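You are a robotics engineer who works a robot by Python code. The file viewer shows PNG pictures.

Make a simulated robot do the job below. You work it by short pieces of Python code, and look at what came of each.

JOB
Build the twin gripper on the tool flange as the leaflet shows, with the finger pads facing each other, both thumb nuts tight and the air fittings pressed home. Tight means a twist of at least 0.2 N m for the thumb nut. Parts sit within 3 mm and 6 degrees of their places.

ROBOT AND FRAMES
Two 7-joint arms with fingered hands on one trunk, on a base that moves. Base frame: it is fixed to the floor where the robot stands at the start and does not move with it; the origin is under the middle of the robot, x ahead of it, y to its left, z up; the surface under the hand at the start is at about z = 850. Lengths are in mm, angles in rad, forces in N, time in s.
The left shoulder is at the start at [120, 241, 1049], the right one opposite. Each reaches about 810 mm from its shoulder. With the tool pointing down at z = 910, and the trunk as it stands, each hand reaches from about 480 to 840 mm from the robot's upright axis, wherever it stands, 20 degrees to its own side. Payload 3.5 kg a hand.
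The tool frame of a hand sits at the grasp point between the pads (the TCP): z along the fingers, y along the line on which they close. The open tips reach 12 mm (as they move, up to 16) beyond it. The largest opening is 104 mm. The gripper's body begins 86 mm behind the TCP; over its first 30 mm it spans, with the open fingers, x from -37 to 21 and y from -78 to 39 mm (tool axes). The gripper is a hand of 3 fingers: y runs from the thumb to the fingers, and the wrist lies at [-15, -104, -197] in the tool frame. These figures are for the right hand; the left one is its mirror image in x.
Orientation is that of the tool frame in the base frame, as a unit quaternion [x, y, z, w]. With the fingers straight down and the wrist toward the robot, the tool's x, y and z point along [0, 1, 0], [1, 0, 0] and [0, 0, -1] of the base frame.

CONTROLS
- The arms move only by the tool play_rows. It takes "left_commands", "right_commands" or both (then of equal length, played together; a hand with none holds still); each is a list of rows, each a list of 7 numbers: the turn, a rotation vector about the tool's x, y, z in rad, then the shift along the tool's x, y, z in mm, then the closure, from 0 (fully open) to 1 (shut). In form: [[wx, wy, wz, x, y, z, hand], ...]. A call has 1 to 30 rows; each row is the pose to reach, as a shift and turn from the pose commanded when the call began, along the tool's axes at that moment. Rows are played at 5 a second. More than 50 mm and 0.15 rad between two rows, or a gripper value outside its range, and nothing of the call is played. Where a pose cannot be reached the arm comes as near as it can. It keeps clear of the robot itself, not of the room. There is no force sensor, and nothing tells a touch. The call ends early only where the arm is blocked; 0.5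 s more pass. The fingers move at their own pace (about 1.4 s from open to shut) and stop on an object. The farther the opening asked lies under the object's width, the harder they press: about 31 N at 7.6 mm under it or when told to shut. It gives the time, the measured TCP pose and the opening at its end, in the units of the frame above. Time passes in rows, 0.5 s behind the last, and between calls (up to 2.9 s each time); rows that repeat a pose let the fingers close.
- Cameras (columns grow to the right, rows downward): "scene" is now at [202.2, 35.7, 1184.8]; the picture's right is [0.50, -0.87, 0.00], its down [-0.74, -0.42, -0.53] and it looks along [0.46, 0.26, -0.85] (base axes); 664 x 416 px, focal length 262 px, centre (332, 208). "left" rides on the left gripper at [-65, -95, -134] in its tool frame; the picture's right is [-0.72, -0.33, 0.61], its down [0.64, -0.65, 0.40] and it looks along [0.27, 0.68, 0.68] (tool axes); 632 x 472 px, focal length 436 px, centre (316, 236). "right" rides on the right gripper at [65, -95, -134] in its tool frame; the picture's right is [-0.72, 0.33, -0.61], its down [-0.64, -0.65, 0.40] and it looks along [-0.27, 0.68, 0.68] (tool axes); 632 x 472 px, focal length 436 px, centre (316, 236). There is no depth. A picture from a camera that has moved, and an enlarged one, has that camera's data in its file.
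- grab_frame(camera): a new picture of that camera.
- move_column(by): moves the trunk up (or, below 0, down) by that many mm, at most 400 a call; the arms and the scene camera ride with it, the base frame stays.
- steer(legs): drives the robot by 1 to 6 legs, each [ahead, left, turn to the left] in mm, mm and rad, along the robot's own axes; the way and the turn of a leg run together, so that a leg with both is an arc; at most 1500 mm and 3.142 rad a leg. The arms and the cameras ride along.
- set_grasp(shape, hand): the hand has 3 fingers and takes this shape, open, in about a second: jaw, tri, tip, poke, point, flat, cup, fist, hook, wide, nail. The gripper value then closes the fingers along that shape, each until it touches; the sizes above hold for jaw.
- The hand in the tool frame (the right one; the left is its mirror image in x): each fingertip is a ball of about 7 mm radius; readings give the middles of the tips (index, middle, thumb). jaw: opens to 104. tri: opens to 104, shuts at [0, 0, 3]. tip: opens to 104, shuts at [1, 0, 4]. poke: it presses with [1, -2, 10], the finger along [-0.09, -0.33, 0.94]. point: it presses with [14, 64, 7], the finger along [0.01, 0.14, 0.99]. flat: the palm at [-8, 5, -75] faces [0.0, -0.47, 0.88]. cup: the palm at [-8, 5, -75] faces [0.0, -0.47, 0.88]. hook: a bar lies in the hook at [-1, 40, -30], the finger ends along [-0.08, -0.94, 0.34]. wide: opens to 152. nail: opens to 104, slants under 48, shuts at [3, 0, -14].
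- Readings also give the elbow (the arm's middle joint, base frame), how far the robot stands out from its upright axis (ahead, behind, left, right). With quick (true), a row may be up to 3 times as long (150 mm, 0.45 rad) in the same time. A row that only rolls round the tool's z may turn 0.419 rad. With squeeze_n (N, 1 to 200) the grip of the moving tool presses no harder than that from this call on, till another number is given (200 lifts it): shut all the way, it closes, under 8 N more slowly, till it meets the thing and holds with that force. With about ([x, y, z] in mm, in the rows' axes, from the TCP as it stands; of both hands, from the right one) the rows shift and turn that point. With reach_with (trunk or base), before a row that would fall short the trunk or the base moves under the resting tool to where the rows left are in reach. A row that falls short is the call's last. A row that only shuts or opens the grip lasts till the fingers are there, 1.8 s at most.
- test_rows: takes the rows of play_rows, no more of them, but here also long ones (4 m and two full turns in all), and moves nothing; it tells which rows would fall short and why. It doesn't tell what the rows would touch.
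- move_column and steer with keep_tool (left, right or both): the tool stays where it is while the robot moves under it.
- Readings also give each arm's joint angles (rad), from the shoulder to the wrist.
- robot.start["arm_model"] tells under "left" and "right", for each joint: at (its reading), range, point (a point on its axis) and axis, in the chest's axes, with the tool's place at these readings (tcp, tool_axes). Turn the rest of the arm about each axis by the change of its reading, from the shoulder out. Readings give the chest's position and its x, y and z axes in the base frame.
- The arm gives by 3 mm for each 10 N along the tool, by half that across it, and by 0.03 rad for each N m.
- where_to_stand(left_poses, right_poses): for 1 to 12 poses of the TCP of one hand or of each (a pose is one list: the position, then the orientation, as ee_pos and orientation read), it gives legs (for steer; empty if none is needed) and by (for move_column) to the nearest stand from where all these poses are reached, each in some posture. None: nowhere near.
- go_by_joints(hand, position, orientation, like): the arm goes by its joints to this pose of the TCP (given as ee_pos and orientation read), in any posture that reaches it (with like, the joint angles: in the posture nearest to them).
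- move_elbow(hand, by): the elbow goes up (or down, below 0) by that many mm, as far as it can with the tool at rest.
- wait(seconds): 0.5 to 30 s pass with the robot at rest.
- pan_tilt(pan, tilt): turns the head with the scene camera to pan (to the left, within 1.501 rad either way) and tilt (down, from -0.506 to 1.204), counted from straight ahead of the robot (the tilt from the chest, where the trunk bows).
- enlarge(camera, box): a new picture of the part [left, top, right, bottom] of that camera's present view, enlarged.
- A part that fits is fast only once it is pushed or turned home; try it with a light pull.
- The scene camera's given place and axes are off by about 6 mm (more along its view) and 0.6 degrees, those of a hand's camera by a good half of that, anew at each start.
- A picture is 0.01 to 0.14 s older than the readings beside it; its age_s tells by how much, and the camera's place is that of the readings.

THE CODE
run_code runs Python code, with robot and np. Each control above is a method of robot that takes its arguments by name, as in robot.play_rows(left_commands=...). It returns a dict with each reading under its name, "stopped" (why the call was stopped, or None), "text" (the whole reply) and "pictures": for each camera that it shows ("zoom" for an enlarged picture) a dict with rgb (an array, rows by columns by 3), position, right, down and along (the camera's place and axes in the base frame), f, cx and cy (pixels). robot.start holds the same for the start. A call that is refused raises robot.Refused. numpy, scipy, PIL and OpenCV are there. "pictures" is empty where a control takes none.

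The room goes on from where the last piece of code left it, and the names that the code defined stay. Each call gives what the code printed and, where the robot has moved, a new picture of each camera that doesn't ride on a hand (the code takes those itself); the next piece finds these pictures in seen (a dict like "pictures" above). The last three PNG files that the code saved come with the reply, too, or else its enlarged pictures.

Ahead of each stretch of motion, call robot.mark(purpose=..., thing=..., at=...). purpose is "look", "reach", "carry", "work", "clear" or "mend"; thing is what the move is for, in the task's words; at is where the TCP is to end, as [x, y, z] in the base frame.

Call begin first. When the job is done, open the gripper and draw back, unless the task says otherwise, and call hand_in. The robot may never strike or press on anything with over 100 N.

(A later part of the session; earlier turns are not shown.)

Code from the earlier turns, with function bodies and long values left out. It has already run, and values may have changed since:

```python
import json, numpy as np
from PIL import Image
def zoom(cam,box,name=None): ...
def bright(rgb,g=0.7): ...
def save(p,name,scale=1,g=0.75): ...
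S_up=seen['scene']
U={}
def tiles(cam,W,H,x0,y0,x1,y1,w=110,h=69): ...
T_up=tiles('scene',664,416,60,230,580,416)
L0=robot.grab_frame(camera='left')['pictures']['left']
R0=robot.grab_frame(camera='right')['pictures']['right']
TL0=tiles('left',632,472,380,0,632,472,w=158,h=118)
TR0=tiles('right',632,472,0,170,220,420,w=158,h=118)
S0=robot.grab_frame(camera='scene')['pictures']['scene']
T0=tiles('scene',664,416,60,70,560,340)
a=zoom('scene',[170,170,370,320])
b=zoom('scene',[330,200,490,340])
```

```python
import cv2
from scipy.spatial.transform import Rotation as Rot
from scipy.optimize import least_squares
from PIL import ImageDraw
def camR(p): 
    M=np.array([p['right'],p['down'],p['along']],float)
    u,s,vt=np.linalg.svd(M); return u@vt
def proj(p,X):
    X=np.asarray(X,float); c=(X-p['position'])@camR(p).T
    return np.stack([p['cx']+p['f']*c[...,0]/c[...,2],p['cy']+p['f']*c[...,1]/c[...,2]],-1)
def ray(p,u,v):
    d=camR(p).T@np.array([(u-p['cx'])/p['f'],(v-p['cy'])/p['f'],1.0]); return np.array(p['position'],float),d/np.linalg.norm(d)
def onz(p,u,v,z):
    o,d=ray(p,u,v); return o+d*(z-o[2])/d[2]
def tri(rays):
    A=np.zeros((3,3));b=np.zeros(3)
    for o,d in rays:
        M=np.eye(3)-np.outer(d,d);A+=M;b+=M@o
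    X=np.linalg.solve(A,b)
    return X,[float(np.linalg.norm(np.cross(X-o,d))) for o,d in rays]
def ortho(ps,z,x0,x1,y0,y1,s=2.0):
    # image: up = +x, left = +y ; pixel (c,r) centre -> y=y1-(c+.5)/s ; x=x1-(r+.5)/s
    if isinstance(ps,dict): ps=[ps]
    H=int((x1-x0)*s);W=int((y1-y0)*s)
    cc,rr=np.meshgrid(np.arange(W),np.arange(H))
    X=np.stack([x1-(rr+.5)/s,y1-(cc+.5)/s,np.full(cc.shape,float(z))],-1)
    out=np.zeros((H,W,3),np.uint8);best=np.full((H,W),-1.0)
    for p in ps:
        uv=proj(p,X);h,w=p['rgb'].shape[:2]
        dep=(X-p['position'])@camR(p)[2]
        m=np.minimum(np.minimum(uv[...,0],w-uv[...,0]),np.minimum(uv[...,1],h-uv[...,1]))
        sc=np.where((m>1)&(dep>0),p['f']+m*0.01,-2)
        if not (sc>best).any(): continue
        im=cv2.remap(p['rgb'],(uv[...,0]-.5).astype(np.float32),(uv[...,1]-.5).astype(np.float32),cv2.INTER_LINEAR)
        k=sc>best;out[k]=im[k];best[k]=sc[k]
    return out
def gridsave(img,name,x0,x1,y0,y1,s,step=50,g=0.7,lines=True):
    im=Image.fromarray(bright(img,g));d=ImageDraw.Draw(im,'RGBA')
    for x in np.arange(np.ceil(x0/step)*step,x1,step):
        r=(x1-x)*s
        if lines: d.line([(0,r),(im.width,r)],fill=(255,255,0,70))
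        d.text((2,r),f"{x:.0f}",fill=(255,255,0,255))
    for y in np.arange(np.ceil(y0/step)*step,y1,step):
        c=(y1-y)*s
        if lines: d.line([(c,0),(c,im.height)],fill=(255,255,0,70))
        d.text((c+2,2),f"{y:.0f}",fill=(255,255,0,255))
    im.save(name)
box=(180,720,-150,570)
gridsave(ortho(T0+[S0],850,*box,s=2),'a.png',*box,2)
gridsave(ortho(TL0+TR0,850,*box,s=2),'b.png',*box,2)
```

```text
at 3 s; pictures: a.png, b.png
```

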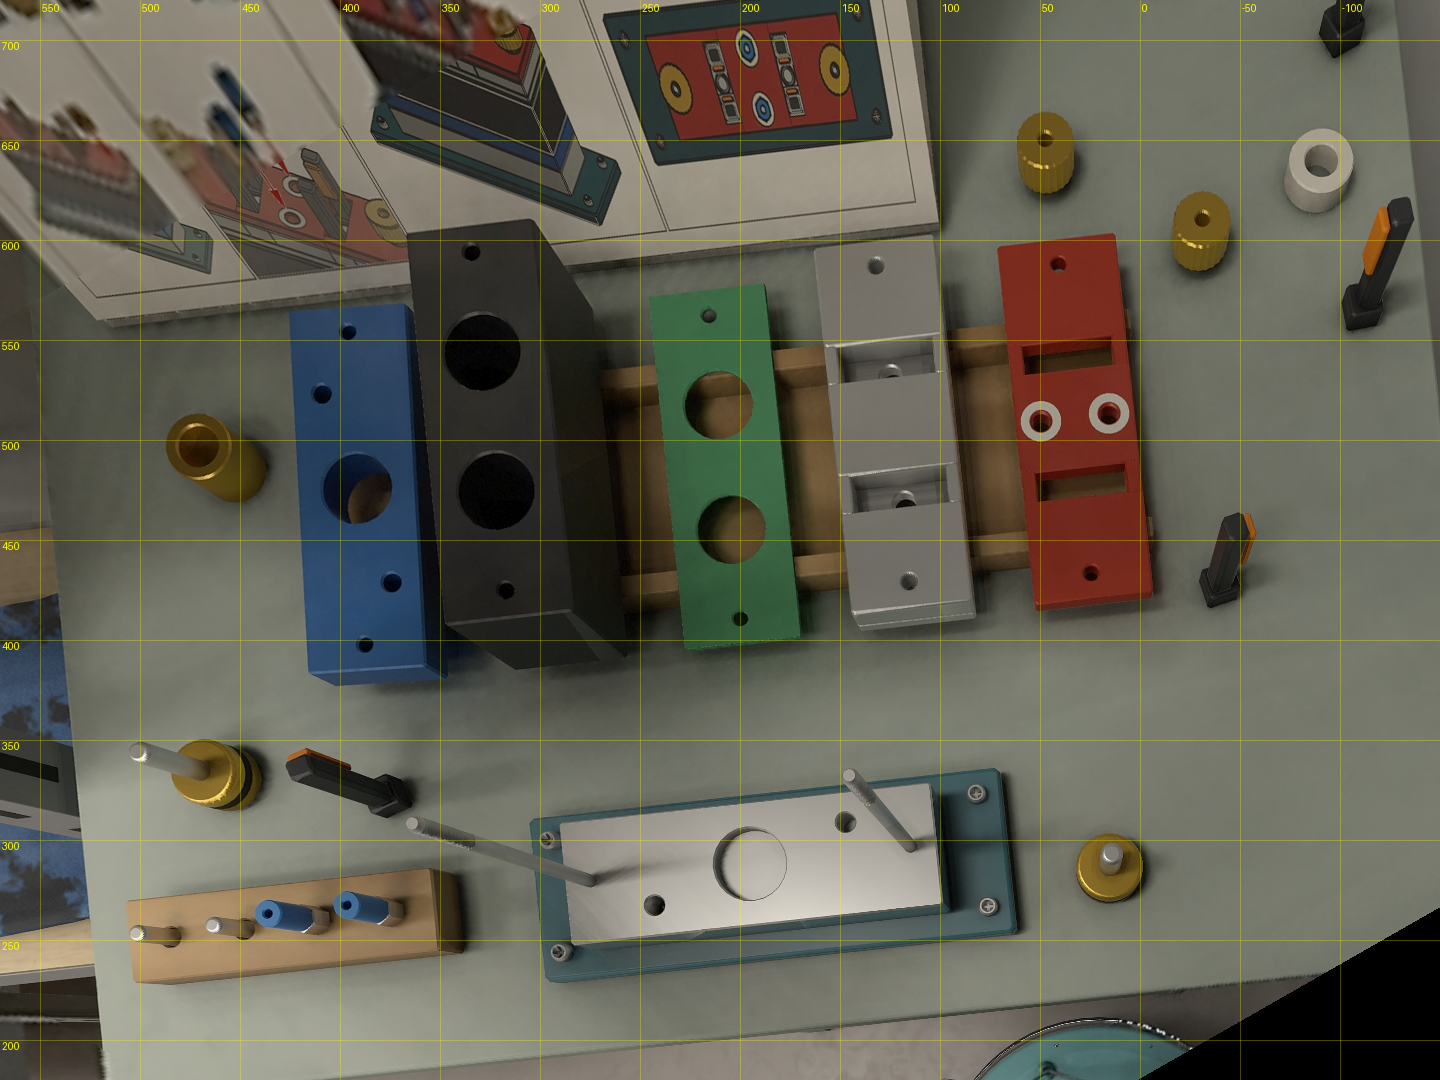

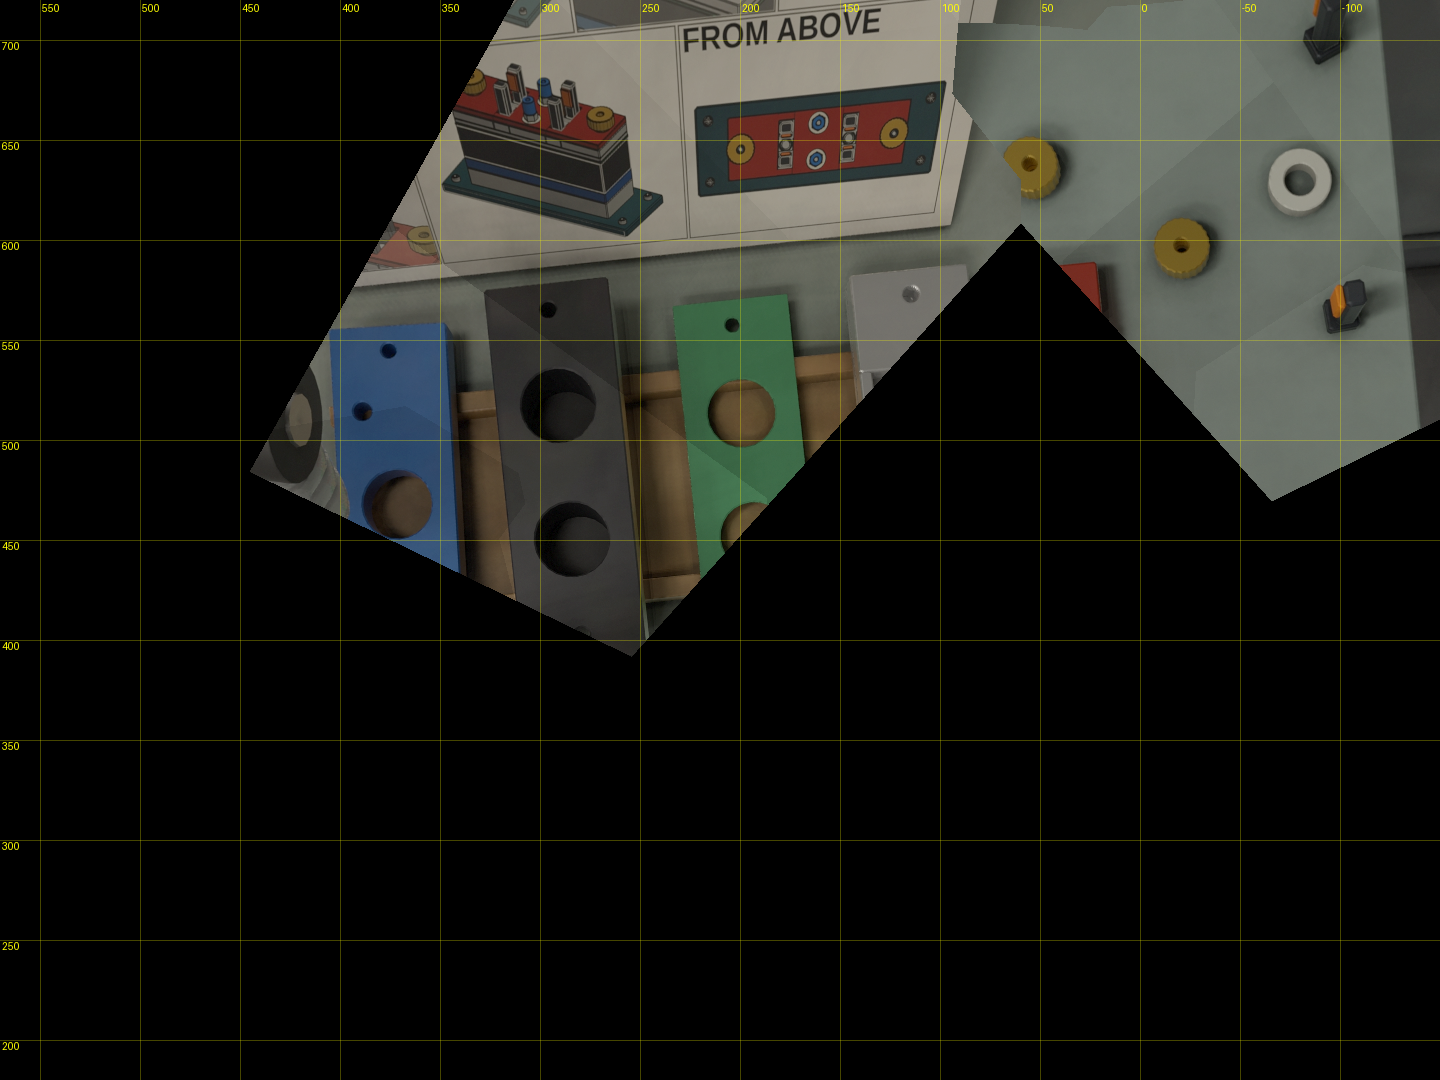

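```python
import time
def Rdown(yaw):
    # yaw (deg): direction of tool y in base, from +x
    a=np.radians(yaw); y=np.array([np.cos(a),np.sin(a),0]); z=np.array([0,0,-1.]); x=np.cross(y,z)
    return np.stack([x,y,z],1)
def pose(p,R): return list(map(float,p))+list(map(float,Rot.from_matrix(R).as_quat()))
print(Rdown(0))
def wts(l=None,r=None):
    kw={}
    if l: kw['left_poses']=[pose(p[:3],Rdown(p[3])) for p in l]
    if r: kw['right_poses']=[pose(p[:3],Rdown(p[3])) for p in r]
    try: return robot.where_to_stand(**kw)['text']
    except robot.Refused as e: return str(e)
for q in [(280,185,900,5),(280,185,900,-85),(280,185,990,5),(280,185,990,-85),(252,460,880,0),(252,460,880,-85),(460,360,880,-85),(470,200,880,-85),(490,30,880,-85)]:
    print('L',q,wts(l=[q]))
for q in [(280,185,900,5),(280,185,900,95),(280,185,990,95),(285,15,870,5),(750,0,860,0),(700,-90,880,0),(460,360,880,95),(490,30,880,95)]:
    print('R',q,wts(r=[q]))
```

```text
[[-0.  1.  0.]
 [ 1.  0.  0.]
 [ 0.  0. -1.]]
L (280, 185, 900, 5) legs: []
by: 300.0
L (280, 185, 900, -85) legs: [[-75.0, 0.0, 0.0]]
by: 0.0
L (280, 185, 990, 5) legs: []
by: -100.0
L (280, 185, 990, -85) legs: []
by: -100.0
L (252, 460, 880, 0) legs: []
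by: 0.0
L (252, 460, 880, -85) legs: []
by: 0.0
L (460, 360, 880, -85) legs: []
by: 0.0
L (470, 200, 880, -85) legs: []
by: 0.0
L (490, 30, 880, -85) legs: []
by: 0.0
R (280, 185, 900, 5) legs: []
by: 200.0
R (280, 185, 900, 95) legs: []
by: 0.0
R (280, 185, 990, 95) legs: []
by: 0.0
R (285, 15, 870, 5) legs: [[-75.0, 0.0, 0.0]]
by: 0.0
R (750, 0, 860, 0) legs: [[0.0, 0.0, 0.524]]
by: 0.0
R (700, -90, 880, 0) legs: []
by: -100.0
R (460, 360, 880, 95) legs: [[75.0, 150.0, 0.0], [0.0, 0.0, 0.262]]
by: 100.0
R (490, 30, 880, 95) legs: []
by: 0.0
at 3 s; pictures: scene
```

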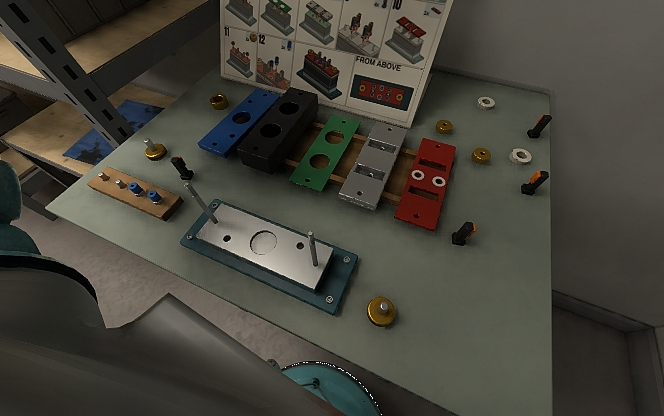

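```python
AM={h:{k:np.array(v,float) for k,v in robot.start['arm_model'][h].items()} for h in('left','right')}
for h in AM:
    AM[h]['axis']/=np.linalg.norm(AM[h]['axis'],axis=1)[:,None]
    u,s,vt=np.linalg.svd(AM[h]['tool_axes'].T); AM[h]['R']=u@vt
def rv2R(v):
    t=np.linalg.norm(v)
    if t<1e-12: return np.eye(3)
    k=v/t;K=np.array([[0,-k[2],k[1]],[k[2],0,-k[0]],[-k[1],k[0],0]]);return np.eye(3)+np.sin(t)*K+(1-np.cos(t))*K@K
def fk(h,q,full=False):
    m=AM[h];R=np.eye(3);t=np.zeros(3);P=[];A=[]
    for i in range(7):
        P.append(R@m['point'][i]+t);A.append(R@m['axis'][i])
        Ri=rv2R(m['axis'][i]*(q[i]-m['at'][i]));ti=m['point'][i]-Ri@m['point'][i]
        t=R@ti+t;R=R@Ri
    if full: return R@m['tcp']+t,R@m['R'],np.array(P),np.array(A)
    return R@m['tcp']+t,R@m['R']
def ik(h,p,R,q0,it=80,marg=0.03):
    m=AM[h];lo=m['range'][:,0]+marg;hi=m['range'][:,1]-marg;q=np.clip(q0,lo,hi)
    for k in range(it):
        pp,RR,P,A=fk(h,q,True)
        e=np.r_[(p-pp)/300,Rot.from_matrix(R@RR.T).as_rotvec()]
        if np.linalg.norm(e)<1e-3: return q,True
        J=np.vstack([np.cross(A,pp-P).T/300,A.T]);free=np.ones(7,bool)
        for _ in range(3):
            Jf=J*free;dq=Jf.T@np.linalg.solve(Jf@Jf.T+0.002*np.eye(6),e)
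            bad=((q<=lo+1e-9)&(dq<0))|((q>=hi-1e-9)&(dq>0))
            if not bad.any(): break
            free&=~bad
        n=np.abs(dq).max()
        if n>0.3:dq*=0.3/n
        q=np.clip(q+dq,lo,hi)
    return q,False
def chest(r): return np.array(r['chest position']),np.array(r['chest axes']).T
C0=chest(robot.start)
for h in AM:
    p,R,P,A=fk(h,AM[h]['at'],True);print(h,C0[1]@p+C0[0],(C0[1]@P.T).T+C0[0])
def swivels(h,p,R,C):
    # all postures via analytic elbow circle + numeric
    pc=C[1].T@(np.array(p,float)-C[0]);Rc=C[1].T@R;out=[]
    rng=np.random.default_rng(0)
    for k in range(12):
        q0=AM[h]['at'] if k==0 else np.array([rng.uniform(0,2.3),rng.uniform(0,1.8),rng.uniform(-1.5,0.5),rng.uniform(.8,2.2),rng.uniform(-.5,2),rng.uniform(-1.8,0),rng.uniform(-1,2)])
        q,ok=ik(h,pc,Rc,q0,it=50)
        if ok: out.append(q)
    return out
def rows_to(h,cur,targets,g=0):
    p0,R0_=cur;rows=[]
    for p,R in targets:
        rows.append(list(Rot.from_matrix(R0_.T@R).as_rotvec())+list(R0_.T@(np.array(p,float)-p0))+[g])
    return [[float(v) for v in r] for r in rows]
cur={h:(np.array(robot.start[h+'_ee_pos']),Rot.from_quat(robot.start[h+'_orientation']).as_matrix()) for h in AM}
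def tst(h,ts):
    try: return robot.test_rows(**{h+'_commands':rows_to(h,cur[h],[(t[:3],Rdown(t[3])) for t in ts])})
    except robot.Refused as e: return {'text':str(e)}
r=tst('left',[(450,150,950,-30),(400,100,900,-30),(400,100,900,5),(400,100,900,-85)]);print(r.keys());print(r['text'])
```

```text
left [ 456.21398  290.7     1145.30836] [[ 120.402    174.1     1048.21   ]
 [ 120.402    241.1     1048.21   ]
 [ 164.68984  317.4     1068.33162]
 [ 279.14122  482.9     1138.4307 ]
 [ 313.94967  438.7     1213.28111]
 [ 351.79034  305.7     1342.55068]
 [ 384.90725  305.7     1298.54143]]
right [ 533.13361  -98.2     1186.65363] [[ 120.402   -172.9     1048.21   ]
 [ 120.402   -239.9     1048.21   ]
 [ 195.61414 -269.8     1088.69844]
 [ 371.53008 -316.      1199.64296]
 [ 405.91093 -259.5     1265.86953]
 [ 428.70997 -113.2     1383.89595]
 [ 461.85483 -113.2     1339.98271]]
dict_keys(['stopped', 'text', 'left hand would fall short', 'left fingertips at the last pose, as now bent (base frame)', 'pictures'])
left hand would fall short: row 2, 3, 4 (row 2: joint 4 at its end (1 is at the shoulder); short by 33.0 mm and 0.0 rad; another posture of the arm reaches the last pose; with reach_with the robot looks for a place from which the rows are in reach)
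left fingertips at the last pose, as now bent (base frame): [[399.0, 42.0, 896.0], [416.0, 42.0, 895.0], [395.0, 159.0, 897.0]]
at 3 s; pictures: scene
```

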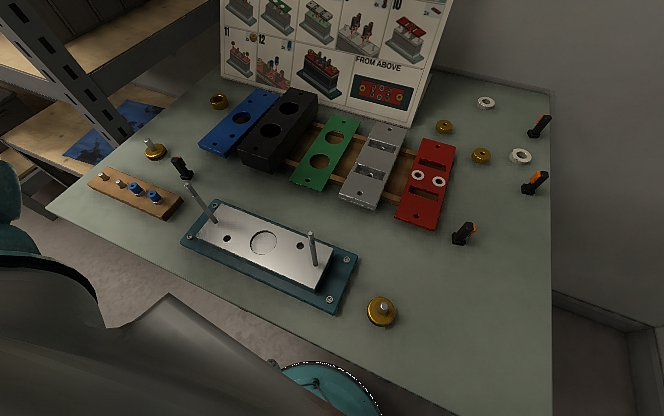

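```python
def sp1(k,p,q):
    p=p-k*(k@p);q=q-k*(k@q);return np.arctan2(k@np.cross(p,q),p@q)
def dec3(R,a1,a2,a3):
    # R = R(a1,t1)R(a2,t2)R(a3,t3)
    out=[];q=R@a3
    A=a1@(a3-a2*(a2@a3));B=a1@np.cross(a2,a3);Cc=a1@q-(a1@a2)*(a2@a3)
    n=np.hypot(A,B)
    if abs(Cc)>n: return out
    ph=np.arctan2(B,A);d=np.arccos(Cc/n)
    for t2 in(ph+d,ph-d):
        R2=rv2R(a2*t2);t1=sp1(a1,R2@a3,q);M=(rv2R(a1*t1)@R2).T@R
        t3=sp1(a3,a2,M@a2);out.append((t1,t2,t3))
    return out
def wrapto(q,lo,hi):
    mid=(lo+hi)/2;return (q-mid+np.pi)%(2*np.pi)-np.pi+mid
def aik(h,p,R,C,n=36):
    m=AM[h];a=m['axis'];S=m['point'][1];E=m['point'][3];W0=m['point'][5]
    pc=C[1].T@(np.array(p,float)-C[0]);Rc=C[1].T@R;Rd=Rc@m['R'].T
    W=pc+Rd@(W0-m['tcp']);D=np.linalg.norm(W-S)
    u=W0-E;v=S-E;k=a[3];up=u-k*(k@u);vp=v-k*(k@v);d2=D*D-(k@(u-v))**2
    c=(up@up+vp@vp-d2)/(2*np.linalg.norm(up)*np.linalg.norm(vp))
    if abs(c)>1: return []
    lo,hi=m['range'][:,0],m['range'][:,1];res=[]
    for t4 in (sp1(k,u,v)+np.arccos(c),sp1(k,u,v)-np.arccos(c)):
        q4=wrapto(m['at'][3]+t4,lo[3],hi[3])
        if not lo[3]<=q4<=hi[3]: continue
        R4=rv2R(k*t4);w1=(E+R4@u-S)/D;w=(W-S)/D;ax=np.cross(w1,w);Ra=rv2R(ax/max(np.linalg.norm(ax),1e-9)*np.arccos(np.clip(w1@w,-1,1)))
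        for ps in np.linspace(-np.pi,np.pi,n,endpoint=False):
            Rs=rv2R(w*ps)@Ra
            for t in dec3(Rs,*a[:3]):
                qs=wrapto(m['at'][:3]+np.array(t),lo[:3],hi[:3])
                if (qs<lo[:3]).any() or (qs>hi[:3]).any(): continue
                for tw in dec3((Rs@R4).T@Rd,*a[4:]):
                    qw=wrapto(m['at'][4:]+np.array(tw),lo[4:],hi[4:]);q=np.r_[qs,q4,qw]
                    mg=np.minimum(q-lo,hi-q).min()
                    if mg<0: continue
                    Ec=S+Rs@(E-S)
                    res.append((mg,q,C[1]@Ec+C[0],Ec))
    return res
def best(h,p,yaw,C,zmin=960):
    r=[x for x in aik(h,p,Rdown(yaw),C,24) if x[2][2]>zmin and x[1][5]<0 and (abs(x[3][1])>190 or x[3][0]>200)]
    return max(r,key=lambda x:x[0]) if r else None
def CH(bx,by,z,pitch,cx=0): return np.array([bx+cx,by,z]),rv2R(np.array([0,pitch,0]))
for name,C in [('now',C0),('b-150 y150 now',CH(-150,150,1054,.283,101)),('b-100,y150,+150 upright',CH(-100,150,1204,0)),('b-100,y150,+250 upright',CH(-100,150,1304,0)),('b-50,y150,+250 upright',CH(-50,150,1304,0))]:
    print(name)
    for h,p in [('left',(280,185,890)),('left',(280,185,990)),('left',(276,255,960)),('right',(290,110,960)),('left',(252,480,880)),('left',(470,370,880)),('left',(490,30,880)),('right',(490,30,880)),('right',(750,0,860)),('right',(703,-100,880))]:
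        s=''
        for yaw in range(-180,181,15):
            b=best(h,p,yaw,C); s+=('|' if yaw==0 else '')+('.' if b is None else str(min(9,int(b[0]*10))))
        print('  ',h,p,s)
```

```text
now
   left (280, 185, 890) 1100........|.......001111
   left (280, 185, 990) 122110......|......0111111
   left (276, 255, 960) 111110......|........00111
   right (290, 110, 960) 210........0|0122223454322
   left (252, 480, 880) 123434433221|0........0011
   left (470, 370, 880) 112334566432|1111222110.11
   left (490, 30, 880) 234568654333|3443321001122
   right (490, 30, 880) 200...011234|5445567765432
   right (750, 0, 860) ...........0|233..........
   right (703, -100, 880) ........3456|788875.......
b-150 y150 now
   left (280, 185, 890) 335665432111|123311.012233
   left (280, 185, 990) 123456543222|332212..00011
   left (276, 255, 960) 223455432100|0123221001122
   right (290, 110, 960) 21100.022233|2222345654322
   left (252, 480, 880) 23334543210.|.....010.0122
   left (470, 370, 880) ....24579877|6654332110...
   left (490, 30, 880) .......23332|10...........
   right (490, 30, 880) .....1233456|78899865.....
   right (750, 0, 860) ............|.............
   right (703, -100, 880) ............|.............
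b-100,y150,+150 upright
   left (280, 185, 890) 455788754433|4443110.01234
   left (280, 185, 990) 335577654322|3444211001233
   left (276, 255, 960) 344676543211|1233210002333
   right (290, 110, 960) 332100012344|3333456876543
   left (252, 480, 880) 334566765432|11112210.0133
   left (470, 370, 880) .......79999|9876544......
   left (490, 30, 880) ............|.............
   right (490, 30, 880) ........4567|888875.......
   right (750, 0, 860) ............|.............
   right (703, -100, 880) ............|.............
b-100,y150,+250 upright
   left (280, 185, 890) 345678976655|6443210..1223
   left (280, 185, 990) 455788754433|4443110.01234
   left (276, 255, 960) 456688654333|333310..12344
   right (290, 110, 960) 32210.012334|4445567987553
   left (252, 480, 880) 345678887654|43344311..123
   left (470, 370, 880) ........6999|998764.......
   left (490, 30, 880) ............|.............
   right (490, 30, 880) .........356|77774........
   right (750, 0, 860) ............|.............
   right (703, -100, 880) ............|.............
b-50,y150,+250 upright
   left (280, 185, 890) 456788755444|44321..012344
   left (280, 185, 990) 557776533222|23310..123345
   left (276, 255, 960) 556765432211|12210.0123455
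   right (290, 110, 960) 443220..0234|3223345788764
   left (252, 480, 880) 455678765543|2222322.01234
   left (470, 370, 880) ......689999|98765544.....
   left (490, 30, 880) .........010|.............
   right (490, 30, 880) .......24567|8899873......
   right (750, 0, 860) ............|.............
   right (703, -100, 880) ............|.............
at 3 s; pictures: none, as the robot has not moved
```

```python
robot.mark(purpose="look", thing="free room beside the bench", at=[455.7,289.9,1146.7])
r=robot.pan_tilt(pan=1.45,tilt=0.8)
SL=robot.grab_frame(camera='scene')['pictures']['scene']
print({k:(v if k!='rgb' else v.shape) for k,v in SL.items()})
save(SL,'a.png',2,0.6); save(S_up,'b.png',2,0.6)
```

```text
{'position': array([ 149.9,   84. , 1201.2]), 'right': array([ 0.9925, -0.1219,  0.    ]), 'down': array([-0.0875, -0.7126, -0.6961]), 'along': array([ 0.0848,  0.6909, -0.718 ]), 'f': 262.3, 'cx': 332.0, 'cy': 208.0, 'age_s': 0.017, 'rgb': (416, 664, 3)}
at 4 s; pictures: scene, a.png, b.png
```

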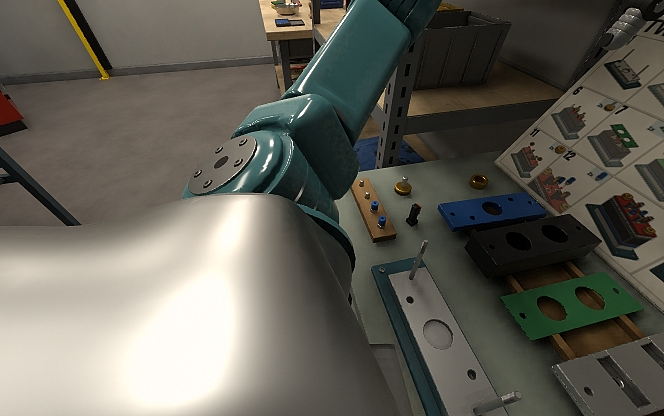

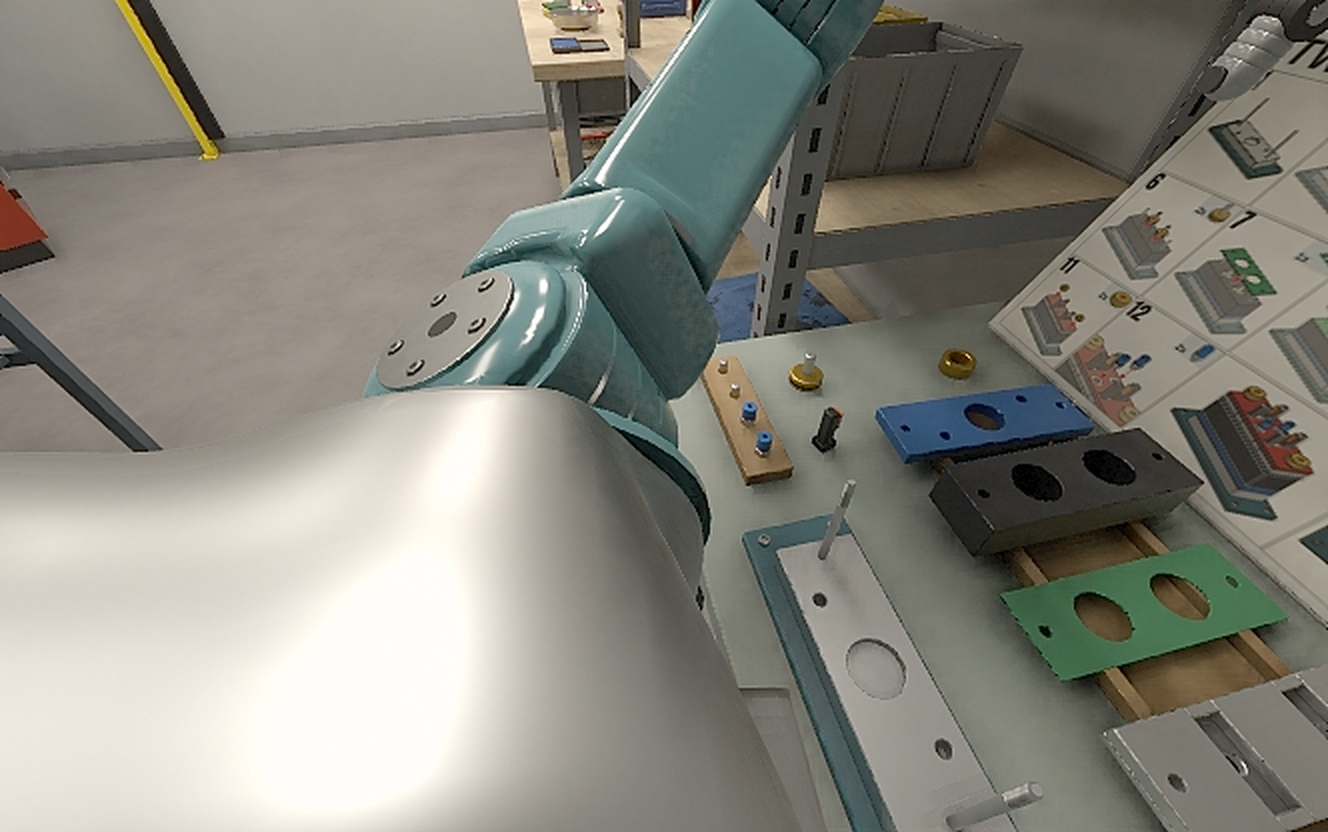

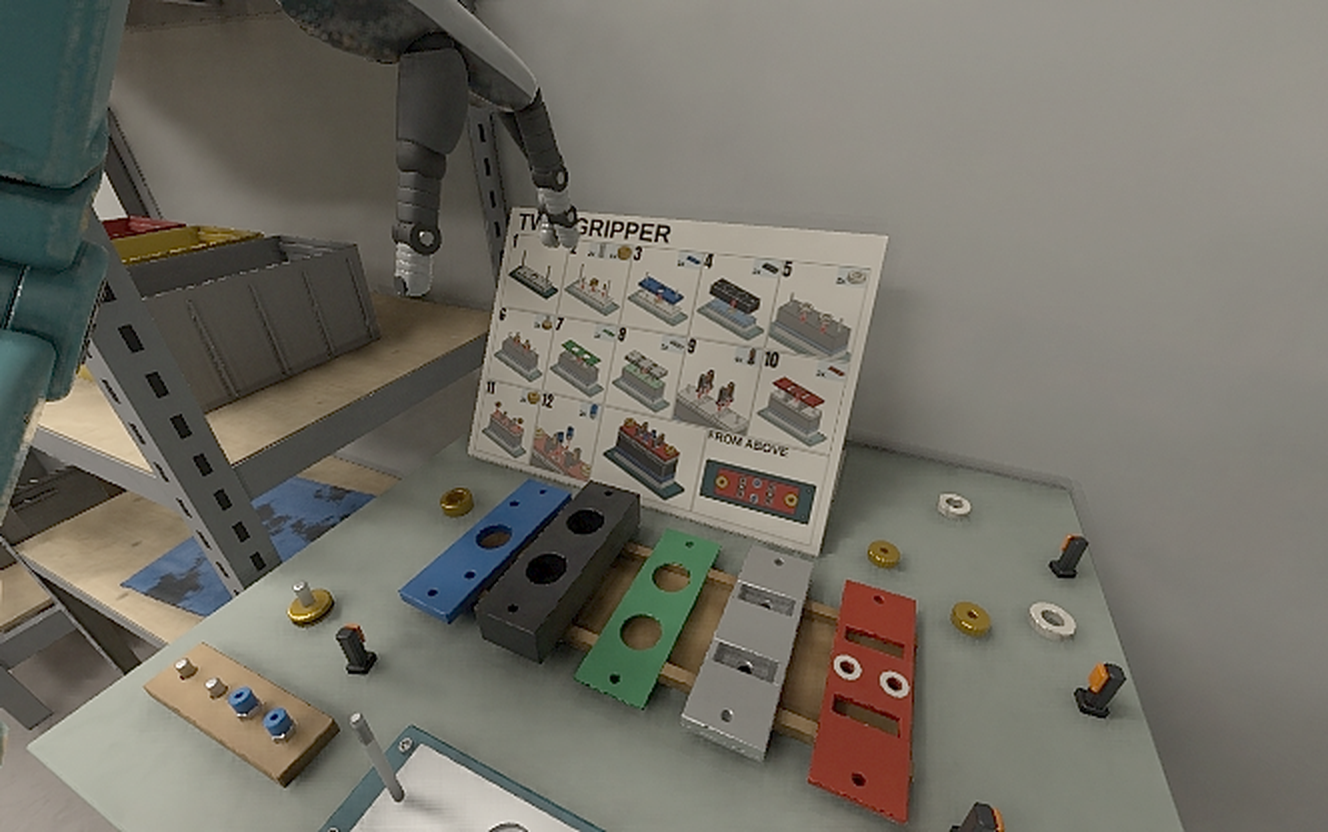

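```python
TSL=tiles('scene',664,416,345,160,664,416)
print(tri([ray(SL,405,117),ray(S_up,104,238)]))
print('leg', onz(SL,80,226,0),onz(SL,0,150,700),onz(SL,0,150,400),onz(SL,25,128,0))
# leaflet corners
print(tri([ray(SL,494,162),ray(S_up,234,226)]))
for z in (1050,1100,1150): print(onz(S_up,443.5,118,z),onz(S_up,256,104,z))
# vertical lines: post azimuth
for p,uv in((SL,(378,168)),(SL,(400,166)),(S_up,(116,297)),(S_up,(140,283))):
    o,d=ray(p,*uv);print(o,d/np.hypot(*d[:2]))
save(zoom('scene',[0,60,200,240]),'a.png',1.5,0.6)
```

```text
(array([315.93743788, 466.98358914, 998.32229651]), [0.9404968456332274, 0.9404968456331747])
leg [-1222.33516447  1274.78827474     0.        ] [-873.87297869  975.03056377  700.        ] [-1486.6660625   1508.36889005   400.        ] [-2344.85008738  2580.43705055     0.        ]
(array([533.70557714, 481.83762412, 879.50167245]), [1.2378695049352055, 1.2378695049351227])
[1060.9636189   155.29231308 1050.        ] [ 956.18503065  782.05175083 1050.        ]
[ 819.7147348   124.15593784 1100.        ] [ 745.06225013  570.70852172 1100.        ]
[ 578.4658507   93.0195626 1150.       ] [ 533.93946961  359.36529262 1150.        ]
[ 149.9   84.  1201.2] [ 0.33021106  0.94390712 -0.7421035 ]
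[ 149.9   84.  1201.2] [ 0.41828209  0.90831718 -0.7123121 ]
[ 221.9   47.  1223.9] [ 0.16732302  0.98590213 -0.76177395]
[ 221.9   47.  1223.9] [ 0.24408609  0.96975357 -0.75439885]
at 4 s; pictures: a.png
```

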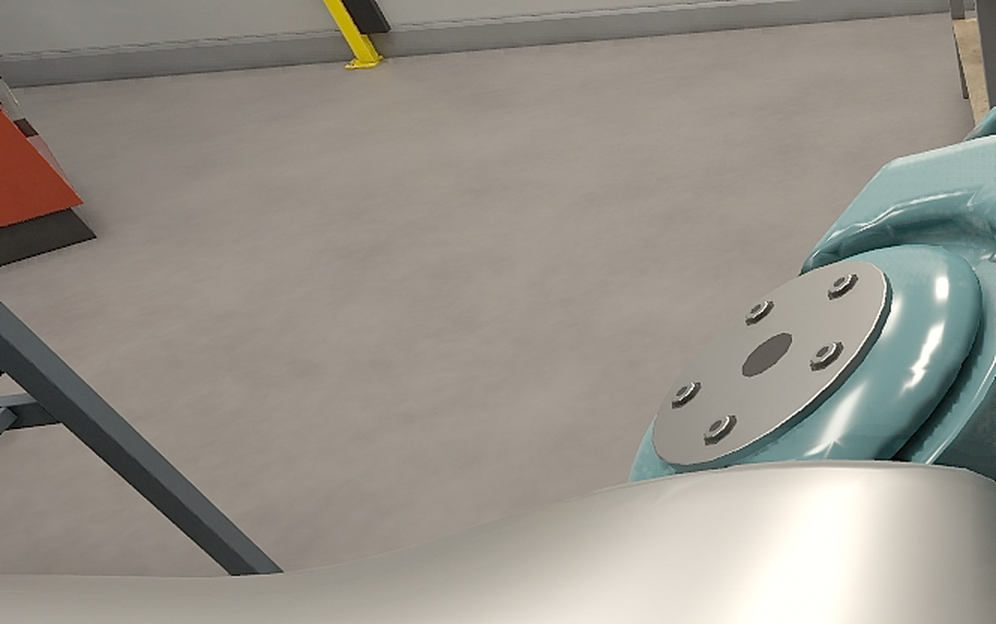

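```python
LAST={}
def upd(r):
    LAST.update({k:v for k,v in r.items() if k not in('pictures','text')}); return r
upd(robot.start)
def brief(r,hs=('left','right')):
    s=f"t={r.get('time')} stopped={r['stopped']}"
    for h in hs:
        if h+'_ee_pos' in r:
            R=Rot.from_quat(r[h+'_orientation']).as_matrix()
            s+=f"\n {h}: {r[h+'_ee_pos']} yaw {np.degrees(np.arctan2(R[1,1],R[0,1])):.1f} z {np.round(R[:,2],3)} gap {r.get(h+'_finger_gap')} elbow {r.get(h+'_elbow')} q {r.get(h+'_joint angles')}\n    tips {r.get(h+'_fingertips')}"
    s+=f"\n chest {r.get('chest position')} {r.get('chest axes',[0])[0]} base {r.get('robot x, y, heading')} out {r.get('stands out')}"
    print(s)
robot.mark(purpose="reach", thing="dowel pins (stand tall for the work at the flange)", at=[455.7,289.9,1146.7])
r=upd(robot.move_column(by=150,keep_tool='both'));brief(r);print(r['trunk travel left (down, up)'])
r=upd(robot.pan_tilt(pan=0.45,tilt=1.05))
```

```text
t=7.1 stopped=None
 left: [455.8, 290.2, 1144.8] yaw 0.0 z [ 0.  0. -1.] gap 103.7 elbow [201.7, 511.4, 1227.0] q [1.805, 1.189, -1.157, 2.159, 1.358, -1.6, 0.925]
    tips [[-6.2, 58.5, 3.0], [11.1, 58.4, 4.0], [0.2, -58.7, 1.8]]
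 right: [531.9, -99.1, 1186.6] yaw 0.0 z [-0.003  0.    -1.   ] gap 103.6 elbow [341.0, -353.7, 1267.2] q [1.902, 0.468, -1.218, 1.707, 1.194, -1.752, 1.133]
    tips [[6.0, 58.7, 2.9], [-11.0, 59.1, 3.8], [0.0, -58.7, 2.4]]
 chest [45.2, -0.4, 1202.5] [0.9916, 0.0, -0.129] base [0.4, 1.0, -0.006] out [608.0, 240.0, 580.0, 422.0]
[-299.0, 455.0]
at 9 s; pictures: scene
```

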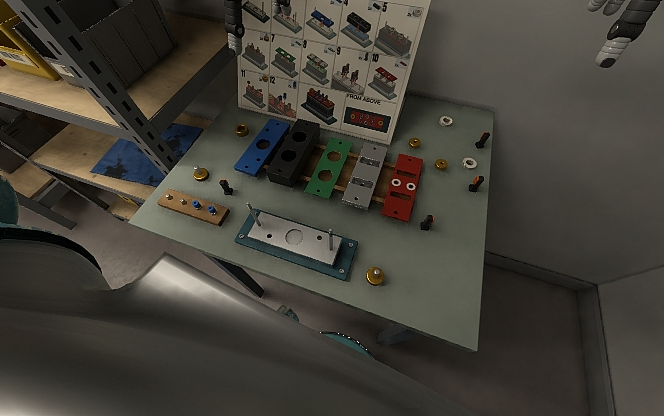

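```python
S1=robot.grab_frame(camera='scene')['pictures']['scene']
print({k:(v if k!='rgb' else v.shape) for k,v in S1.items()})
T1=tiles('scene',664,416,130,0,500,300)
for n,uv in dict(corner=(580,292),wallR=(590,410),legL=(260,295),legR=(383,343),wheel=(345,338)).items(): print(n,onz(S1,*uv,0))
print(tri([ray(S1,133,125),ray(SL,405,117)]))
box=(150,850,-200,650)
gridsave(ortho(T1+[S1],850,*box,s=1.6),'a.png',*box,1.6)
save(zoom('scene',[200,240,480,416]),'b.png',2,0.5)
```

```text
{'position': array([ 132.5,   30. , 1335.4]), 'right': array([ 0.4341, -0.9009,  0.    ]), 'down': array([-0.7822, -0.3769, -0.4962]), 'along': array([ 0.447 ,  0.2154, -0.8682]), 'f': 262.3, 'cx': 332.0, 'cy': 208.0, 'age_s': 0.042, 'rgb': (416, 664, 3)}
corner [ 921.60420517 -954.27966424    0.        ]
wallR [ 422.60283989 -996.32157667    0.        ]
legL [220.96338685 466.61191326   0.        ]
legR [ 285.62959467 -152.71977439    0.        ]
wheel [229.42366323  10.77039197   0.        ]
(array([325.80823418, 526.73267609, 977.45897107]), [15.60308395375151, 15.603083953751417])
at 9 s; pictures: a.png, b.png
```

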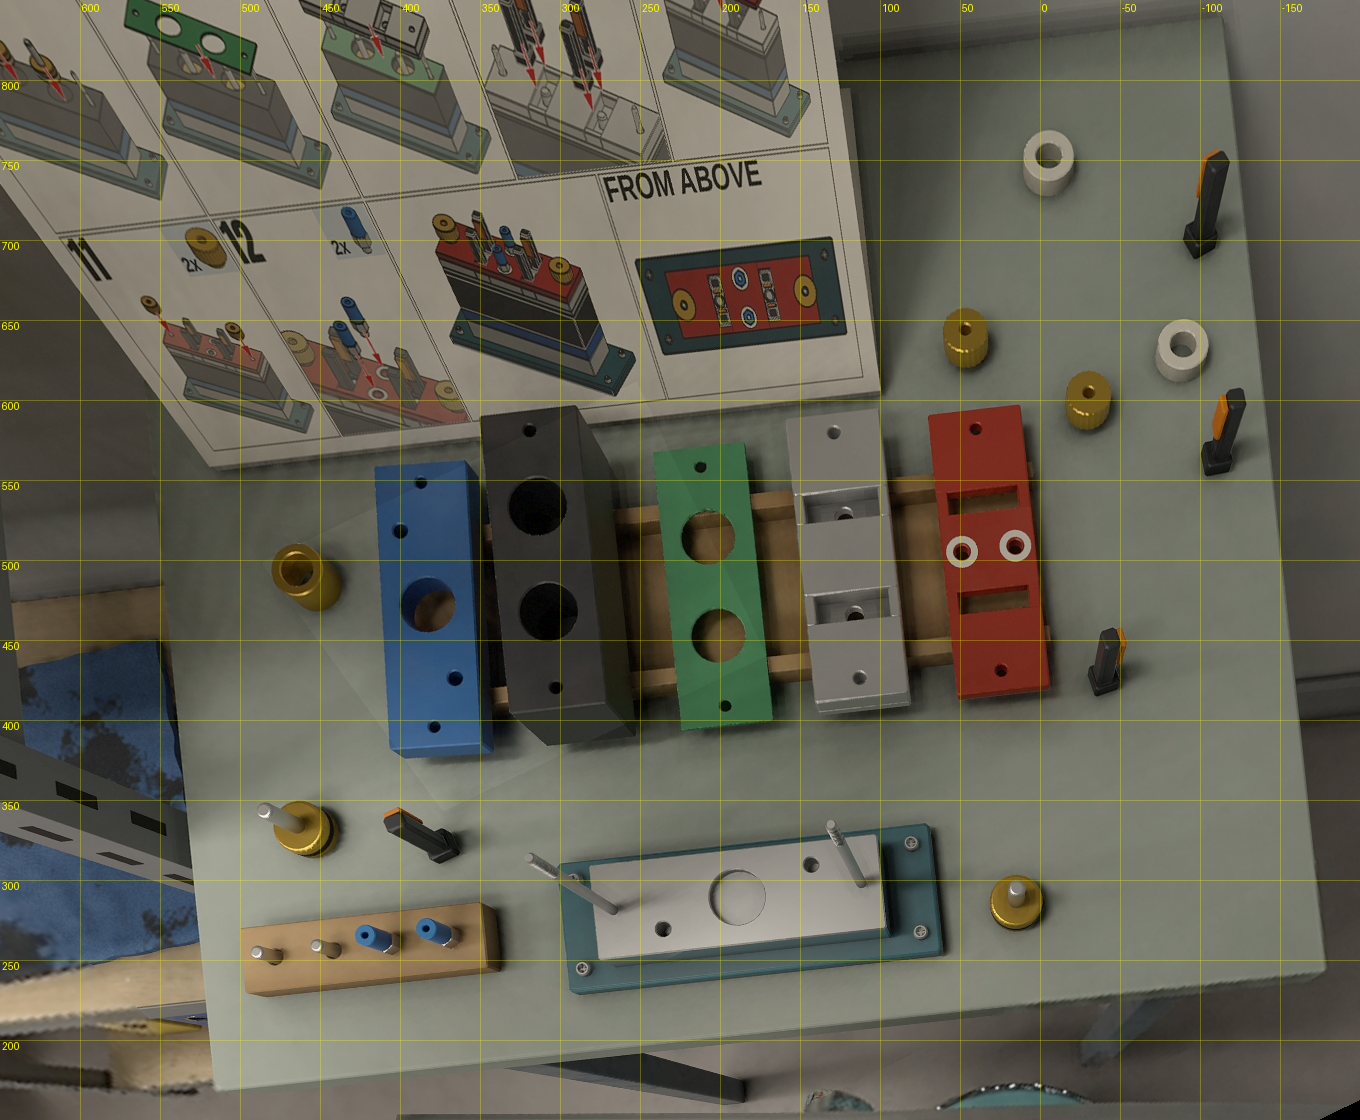

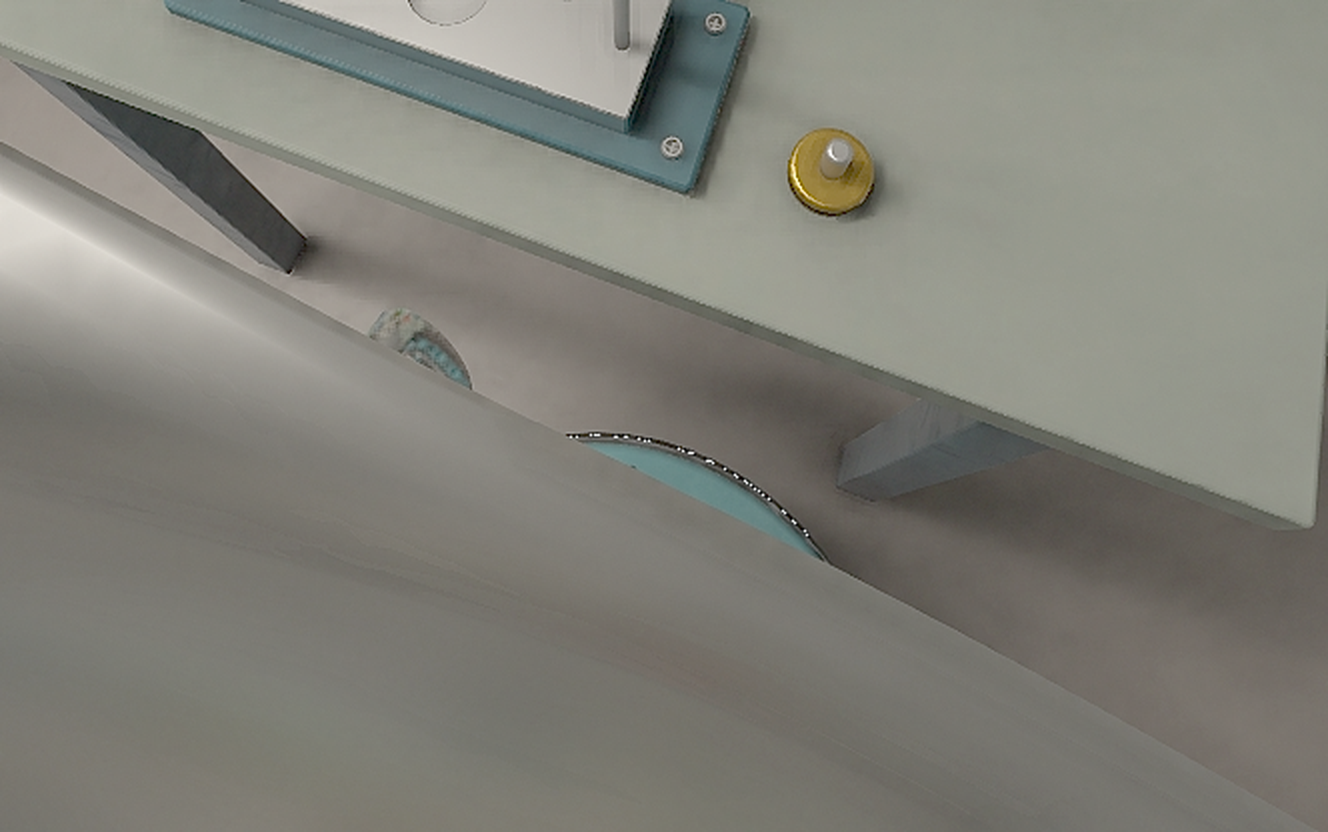

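```python
def Rz(d): return rv2R(np.array([0,0,np.radians(d)]))
def CHs(bx,by,hd,h):
    R=Rz(hd);return np.array([bx,by,1054+h])+R@np.array([101-0.373*h,0,0]),R@rv2R(np.array([0,max(0,.283-.00103*h),0]))
def line(h,p,C):
    s=''
    for yaw in range(-175,186,15):
        b=best(h,p,yaw,C); s+=('|' if yaw==5 else '')+('.' if b is None else str(min(9,int(b[0]*10))))
    return s
for st in [(-100,60,5,150),(-130,100,5,150),(-130,80,15,150),(-130,100,5,50)]:
    C=CHs(*st);print(st)
    for h,p in [('left',(280,185,890)),('left',(280,185,990)),('right',(280,185,890)),('right',(280,185,990)),('left',(276,255,960)),('right',(290,110,960)),('left',(252,480,880)),('left',(462,362,880)),('left',(485,112,880)),('right',(485,112,880)),('right',(492,30,880)),('right',(637,47,860)),('right',(745,0,860)),('right',(703,-100,880))]:
        print('  ',h[0],p,line(h,p,C))
for hh in (0,-50,-100):
  for st in [(-100,60,5),(-130,100,5),(-130,80,15)]:
    C=CHs(*st,hh);print(st,hh,line('right',(745,0,860),C),line('right',(703,-100,880),C))
```

```text
(-100, 60, 5, 150)
   l (280, 185, 890) 556776532211|123110.013345
   l (280, 185, 990) 445565432100|0123211012334
   r (280, 185, 890) 0.......0011|3455666554320
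   r (280, 185, 990) 10......0012|3455566654321
   l (276, 255, 960) 454665432100|0011100012334
   r (290, 110, 960) 322110.01233|3333345776543
   l (252, 480, 880) 233456776543|21112221.0012
   l (462, 362, 880) ......689999|886644332....
   l (485, 112, 880) ......466666|54320........
   r (485, 112, 880) ........0234|5666664......
   r (492, 30, 880) .......23457|78898863.....
   r (637, 47, 860) ............|.............
   r (745, 0, 860) ............|.............
   r (703, -100, 880) ............|.............
(-130, 100, 5, 150)
   l (280, 185, 890) 455787654333|3443100.12334
   l (280, 185, 990) 335577543222|2343210001333
   r (280, 185, 890) 100...001123|4555667765431
   r (280, 185, 990) 210...001223|4444567765432
   l (276, 255, 960) 344676543211|1123210002333
   r (290, 110, 960) 33210.012334|3333456776543
   l (252, 480, 880) 334566876543|222223200.123
   l (462, 362, 880) ......379999|9866444......
   l (485, 112, 880) .......34444|321..........
   r (485, 112, 880) ........1345|677776.......
   r (492, 30, 880) .......34567|8999874......
   r (637, 47, 860) ............|.............
   r (745, 0, 860) ............|.............
   r (703, -100, 880) ............|.............
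(-130, 80, 15, 150)
   l (280, 185, 890) 234567876544|4433210..0112
   l (280, 185, 990) 234568765433|34432210.0112
   r (280, 185, 890) 432110.01234|4444456787654
   r (280, 185, 990) 322110011233|4333445786643
   l (276, 255, 960) 334567765432|23443211.0123
   r (290, 110, 960) 433310011233|2112234577644
   l (252, 480, 880) 233455788754|433434320..02
   l (462, 362, 880) ........5788|876542.......
   l (485, 112, 880) .........121|0............
   r (485, 112, 880) .......23456|88999984.....
   r (492, 30, 880) .....2344556|88999986.....
   r (637, 47, 860) ............|3............
   r (745, 0, 860) ............|.............
   r (703, -100, 880) ............|.............
(-130, 100, 5, 50)
   l (280, 185, 890) 355665432111|123211.012333
   l (280, 185, 990) 234565432111|2233220001122
   r (280, 185, 890) 221000.00123|4333345766542
   r (280, 185, 990) 21000.001223|4433456765432
   l (276, 255, 960) 234565421100|0012321002222
   r (290, 110, 960) 322100.12343|2112234665533
   l (252, 480, 880) 323346654310|0...0110.0123
   l (462, 362, 880) ....25689987|775543221....
   l (485, 112, 880) ......456665|4321.........
   r (485, 112, 880) .......12456|78888775.....
   r (492, 30, 880) .....1334456|778999763....
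   r (637, 47, 860) ...........4|553..........
   r (745, 0, 860) ............|.............
   r (703, -100, 880) ............|.............
(-100, 60, 5) 0 ............|............. ..........56|65...........
(-130, 100, 5) 0 ............|............. ............|.............
(-130, 80, 15) 0 ............|............. .........578|863..........
(-100, 60, 5) -50 ............|............. .........567|875..........
(-130, 100, 5) -50 ............|............. ..........34|4............
(-130, 80, 15) -50 ............|............. ........4667|886..........
(-100, 60, 5) -100 ............|............. .........567|776..........
(-130, 100, 5) -100 ............|............. ..........56|64...........
(-130, 80, 15) -100 ...........4|42........... ........4566|777..........
at 9 s; pictures: none, as the robot has not moved
```

```python
def curpose(h): return np.array(LAST[h+'_ee_pos']),Rot.from_quat(LAST[h+'_orientation']).as_matrix()
def tst_stand(h,ts,st):
    bx,by,hd=st;Ri=Rz(-hd);T=[(Ri@(np.array(t[:3],float)-[bx,by,0]),Ri@Rdown(t[3])) for t in ts]
    try:
        r=robot.test_rows(**{h+'_commands':rows_to(h,curpose(h),T)}); return r[h+' hand would fall short']
    except robot.Refused as e: return str(e)
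for st in [(-60,50,10),(-100,60,5),(-100,60,15),(-130,80,15)]:
    print(st)
    print('  dowel',tst_stand('left',[(330,400,1020,0),(252,484,950,-20),(252,484,880,-20),(252,484,960,-20),(268,230,990,-60),(268,230,890,-60),(268,230,990,-60),(308,140,990,-60),(308,140,890,-60)],st))
    print('  dowel2',tst_stand('left',[(330,400,1020,0),(252,484,950,-70),(252,484,880,-70),(252,484,960,-70),(268,230,990,-85),(268,230,890,-85),(268,230,990,-85),(308,140,990,-85),(308,140,890,-85)],st))
    print('  blue5',tst_stand('left',[(462,362,1000,-85),(462,362,880,-85),(462,362,1000,-85),(285,185,1000,5),(285,185,890,5)],st))
    print('  blue175',tst_stand('left',[(462,362,1000,-85),(462,362,880,-85),(462,362,1000,-85),(285,185,1000,-175),(285,185,890,-175)],st))
    print('  grey5',tst_stand('right',[(485,112,1000,95),(485,112,880,95),(485,112,1000,95),(285,185,1000,5),(285,185,930,5)],st))
    print('  nutR',tst_stand('right',[(597,-29,960,0),(597,-29,860,0),(597,-29,1020,0),(290,110,1020,90),(290,110,960,90),(290,110,960,160),(290,110,960,90),(290,110,960,20)],st))
    print('  nutR2',tst_stand('right',[(637,47,960,0),(637,47,860,0),(637,47,1020,0),(276,255,1020,90),(276,255,960,90),(276,255,960,150),(276,255,960,90),(276,255,960,20)],st))
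```

```text
(-60, 50, 10)
Traceback (most recent call last):
  File "code17", line 10, in <module>
    print('  dowel',tst_stand('left',[(330,400,1020,0),(252,484,950,-20),(252,484,880,-20),(252,484,960,-20),(268,230,990,-60),(268,230,890,-60),(268,230,990,-60),(308,140,990,-60),(308,140,890,-60)],st))
                    ~~~~~~~~~^^^^^^^^^^^^^^^^^^^^^^^^^^^^^^^^^^^^^^^^^^^^^^^^^^^^^^^^^^^^^^^^^^^^^^^^^^^^^^^^^^^^^^^^^^^^^^^^^^^^^^^^^^^^^^^^^^^^^^^^^^^^^^^^^^^^^^^^^^^^^^^^^^^^^^^^^^^^^^^^^^^^^^^^^^^^^^
  File "code17", line 6, in tst_stand
    r=robot.test_rows(**{h+'_commands':rows_to(h,curpose(h),T)}); return r[h+' hand would fall short']
                                                                         ~^^^^^^^^^^^^^^^^^^^^^^^^^^^^
KeyError: 'left hand would fall short'
at 9 s; pictures: scene
```

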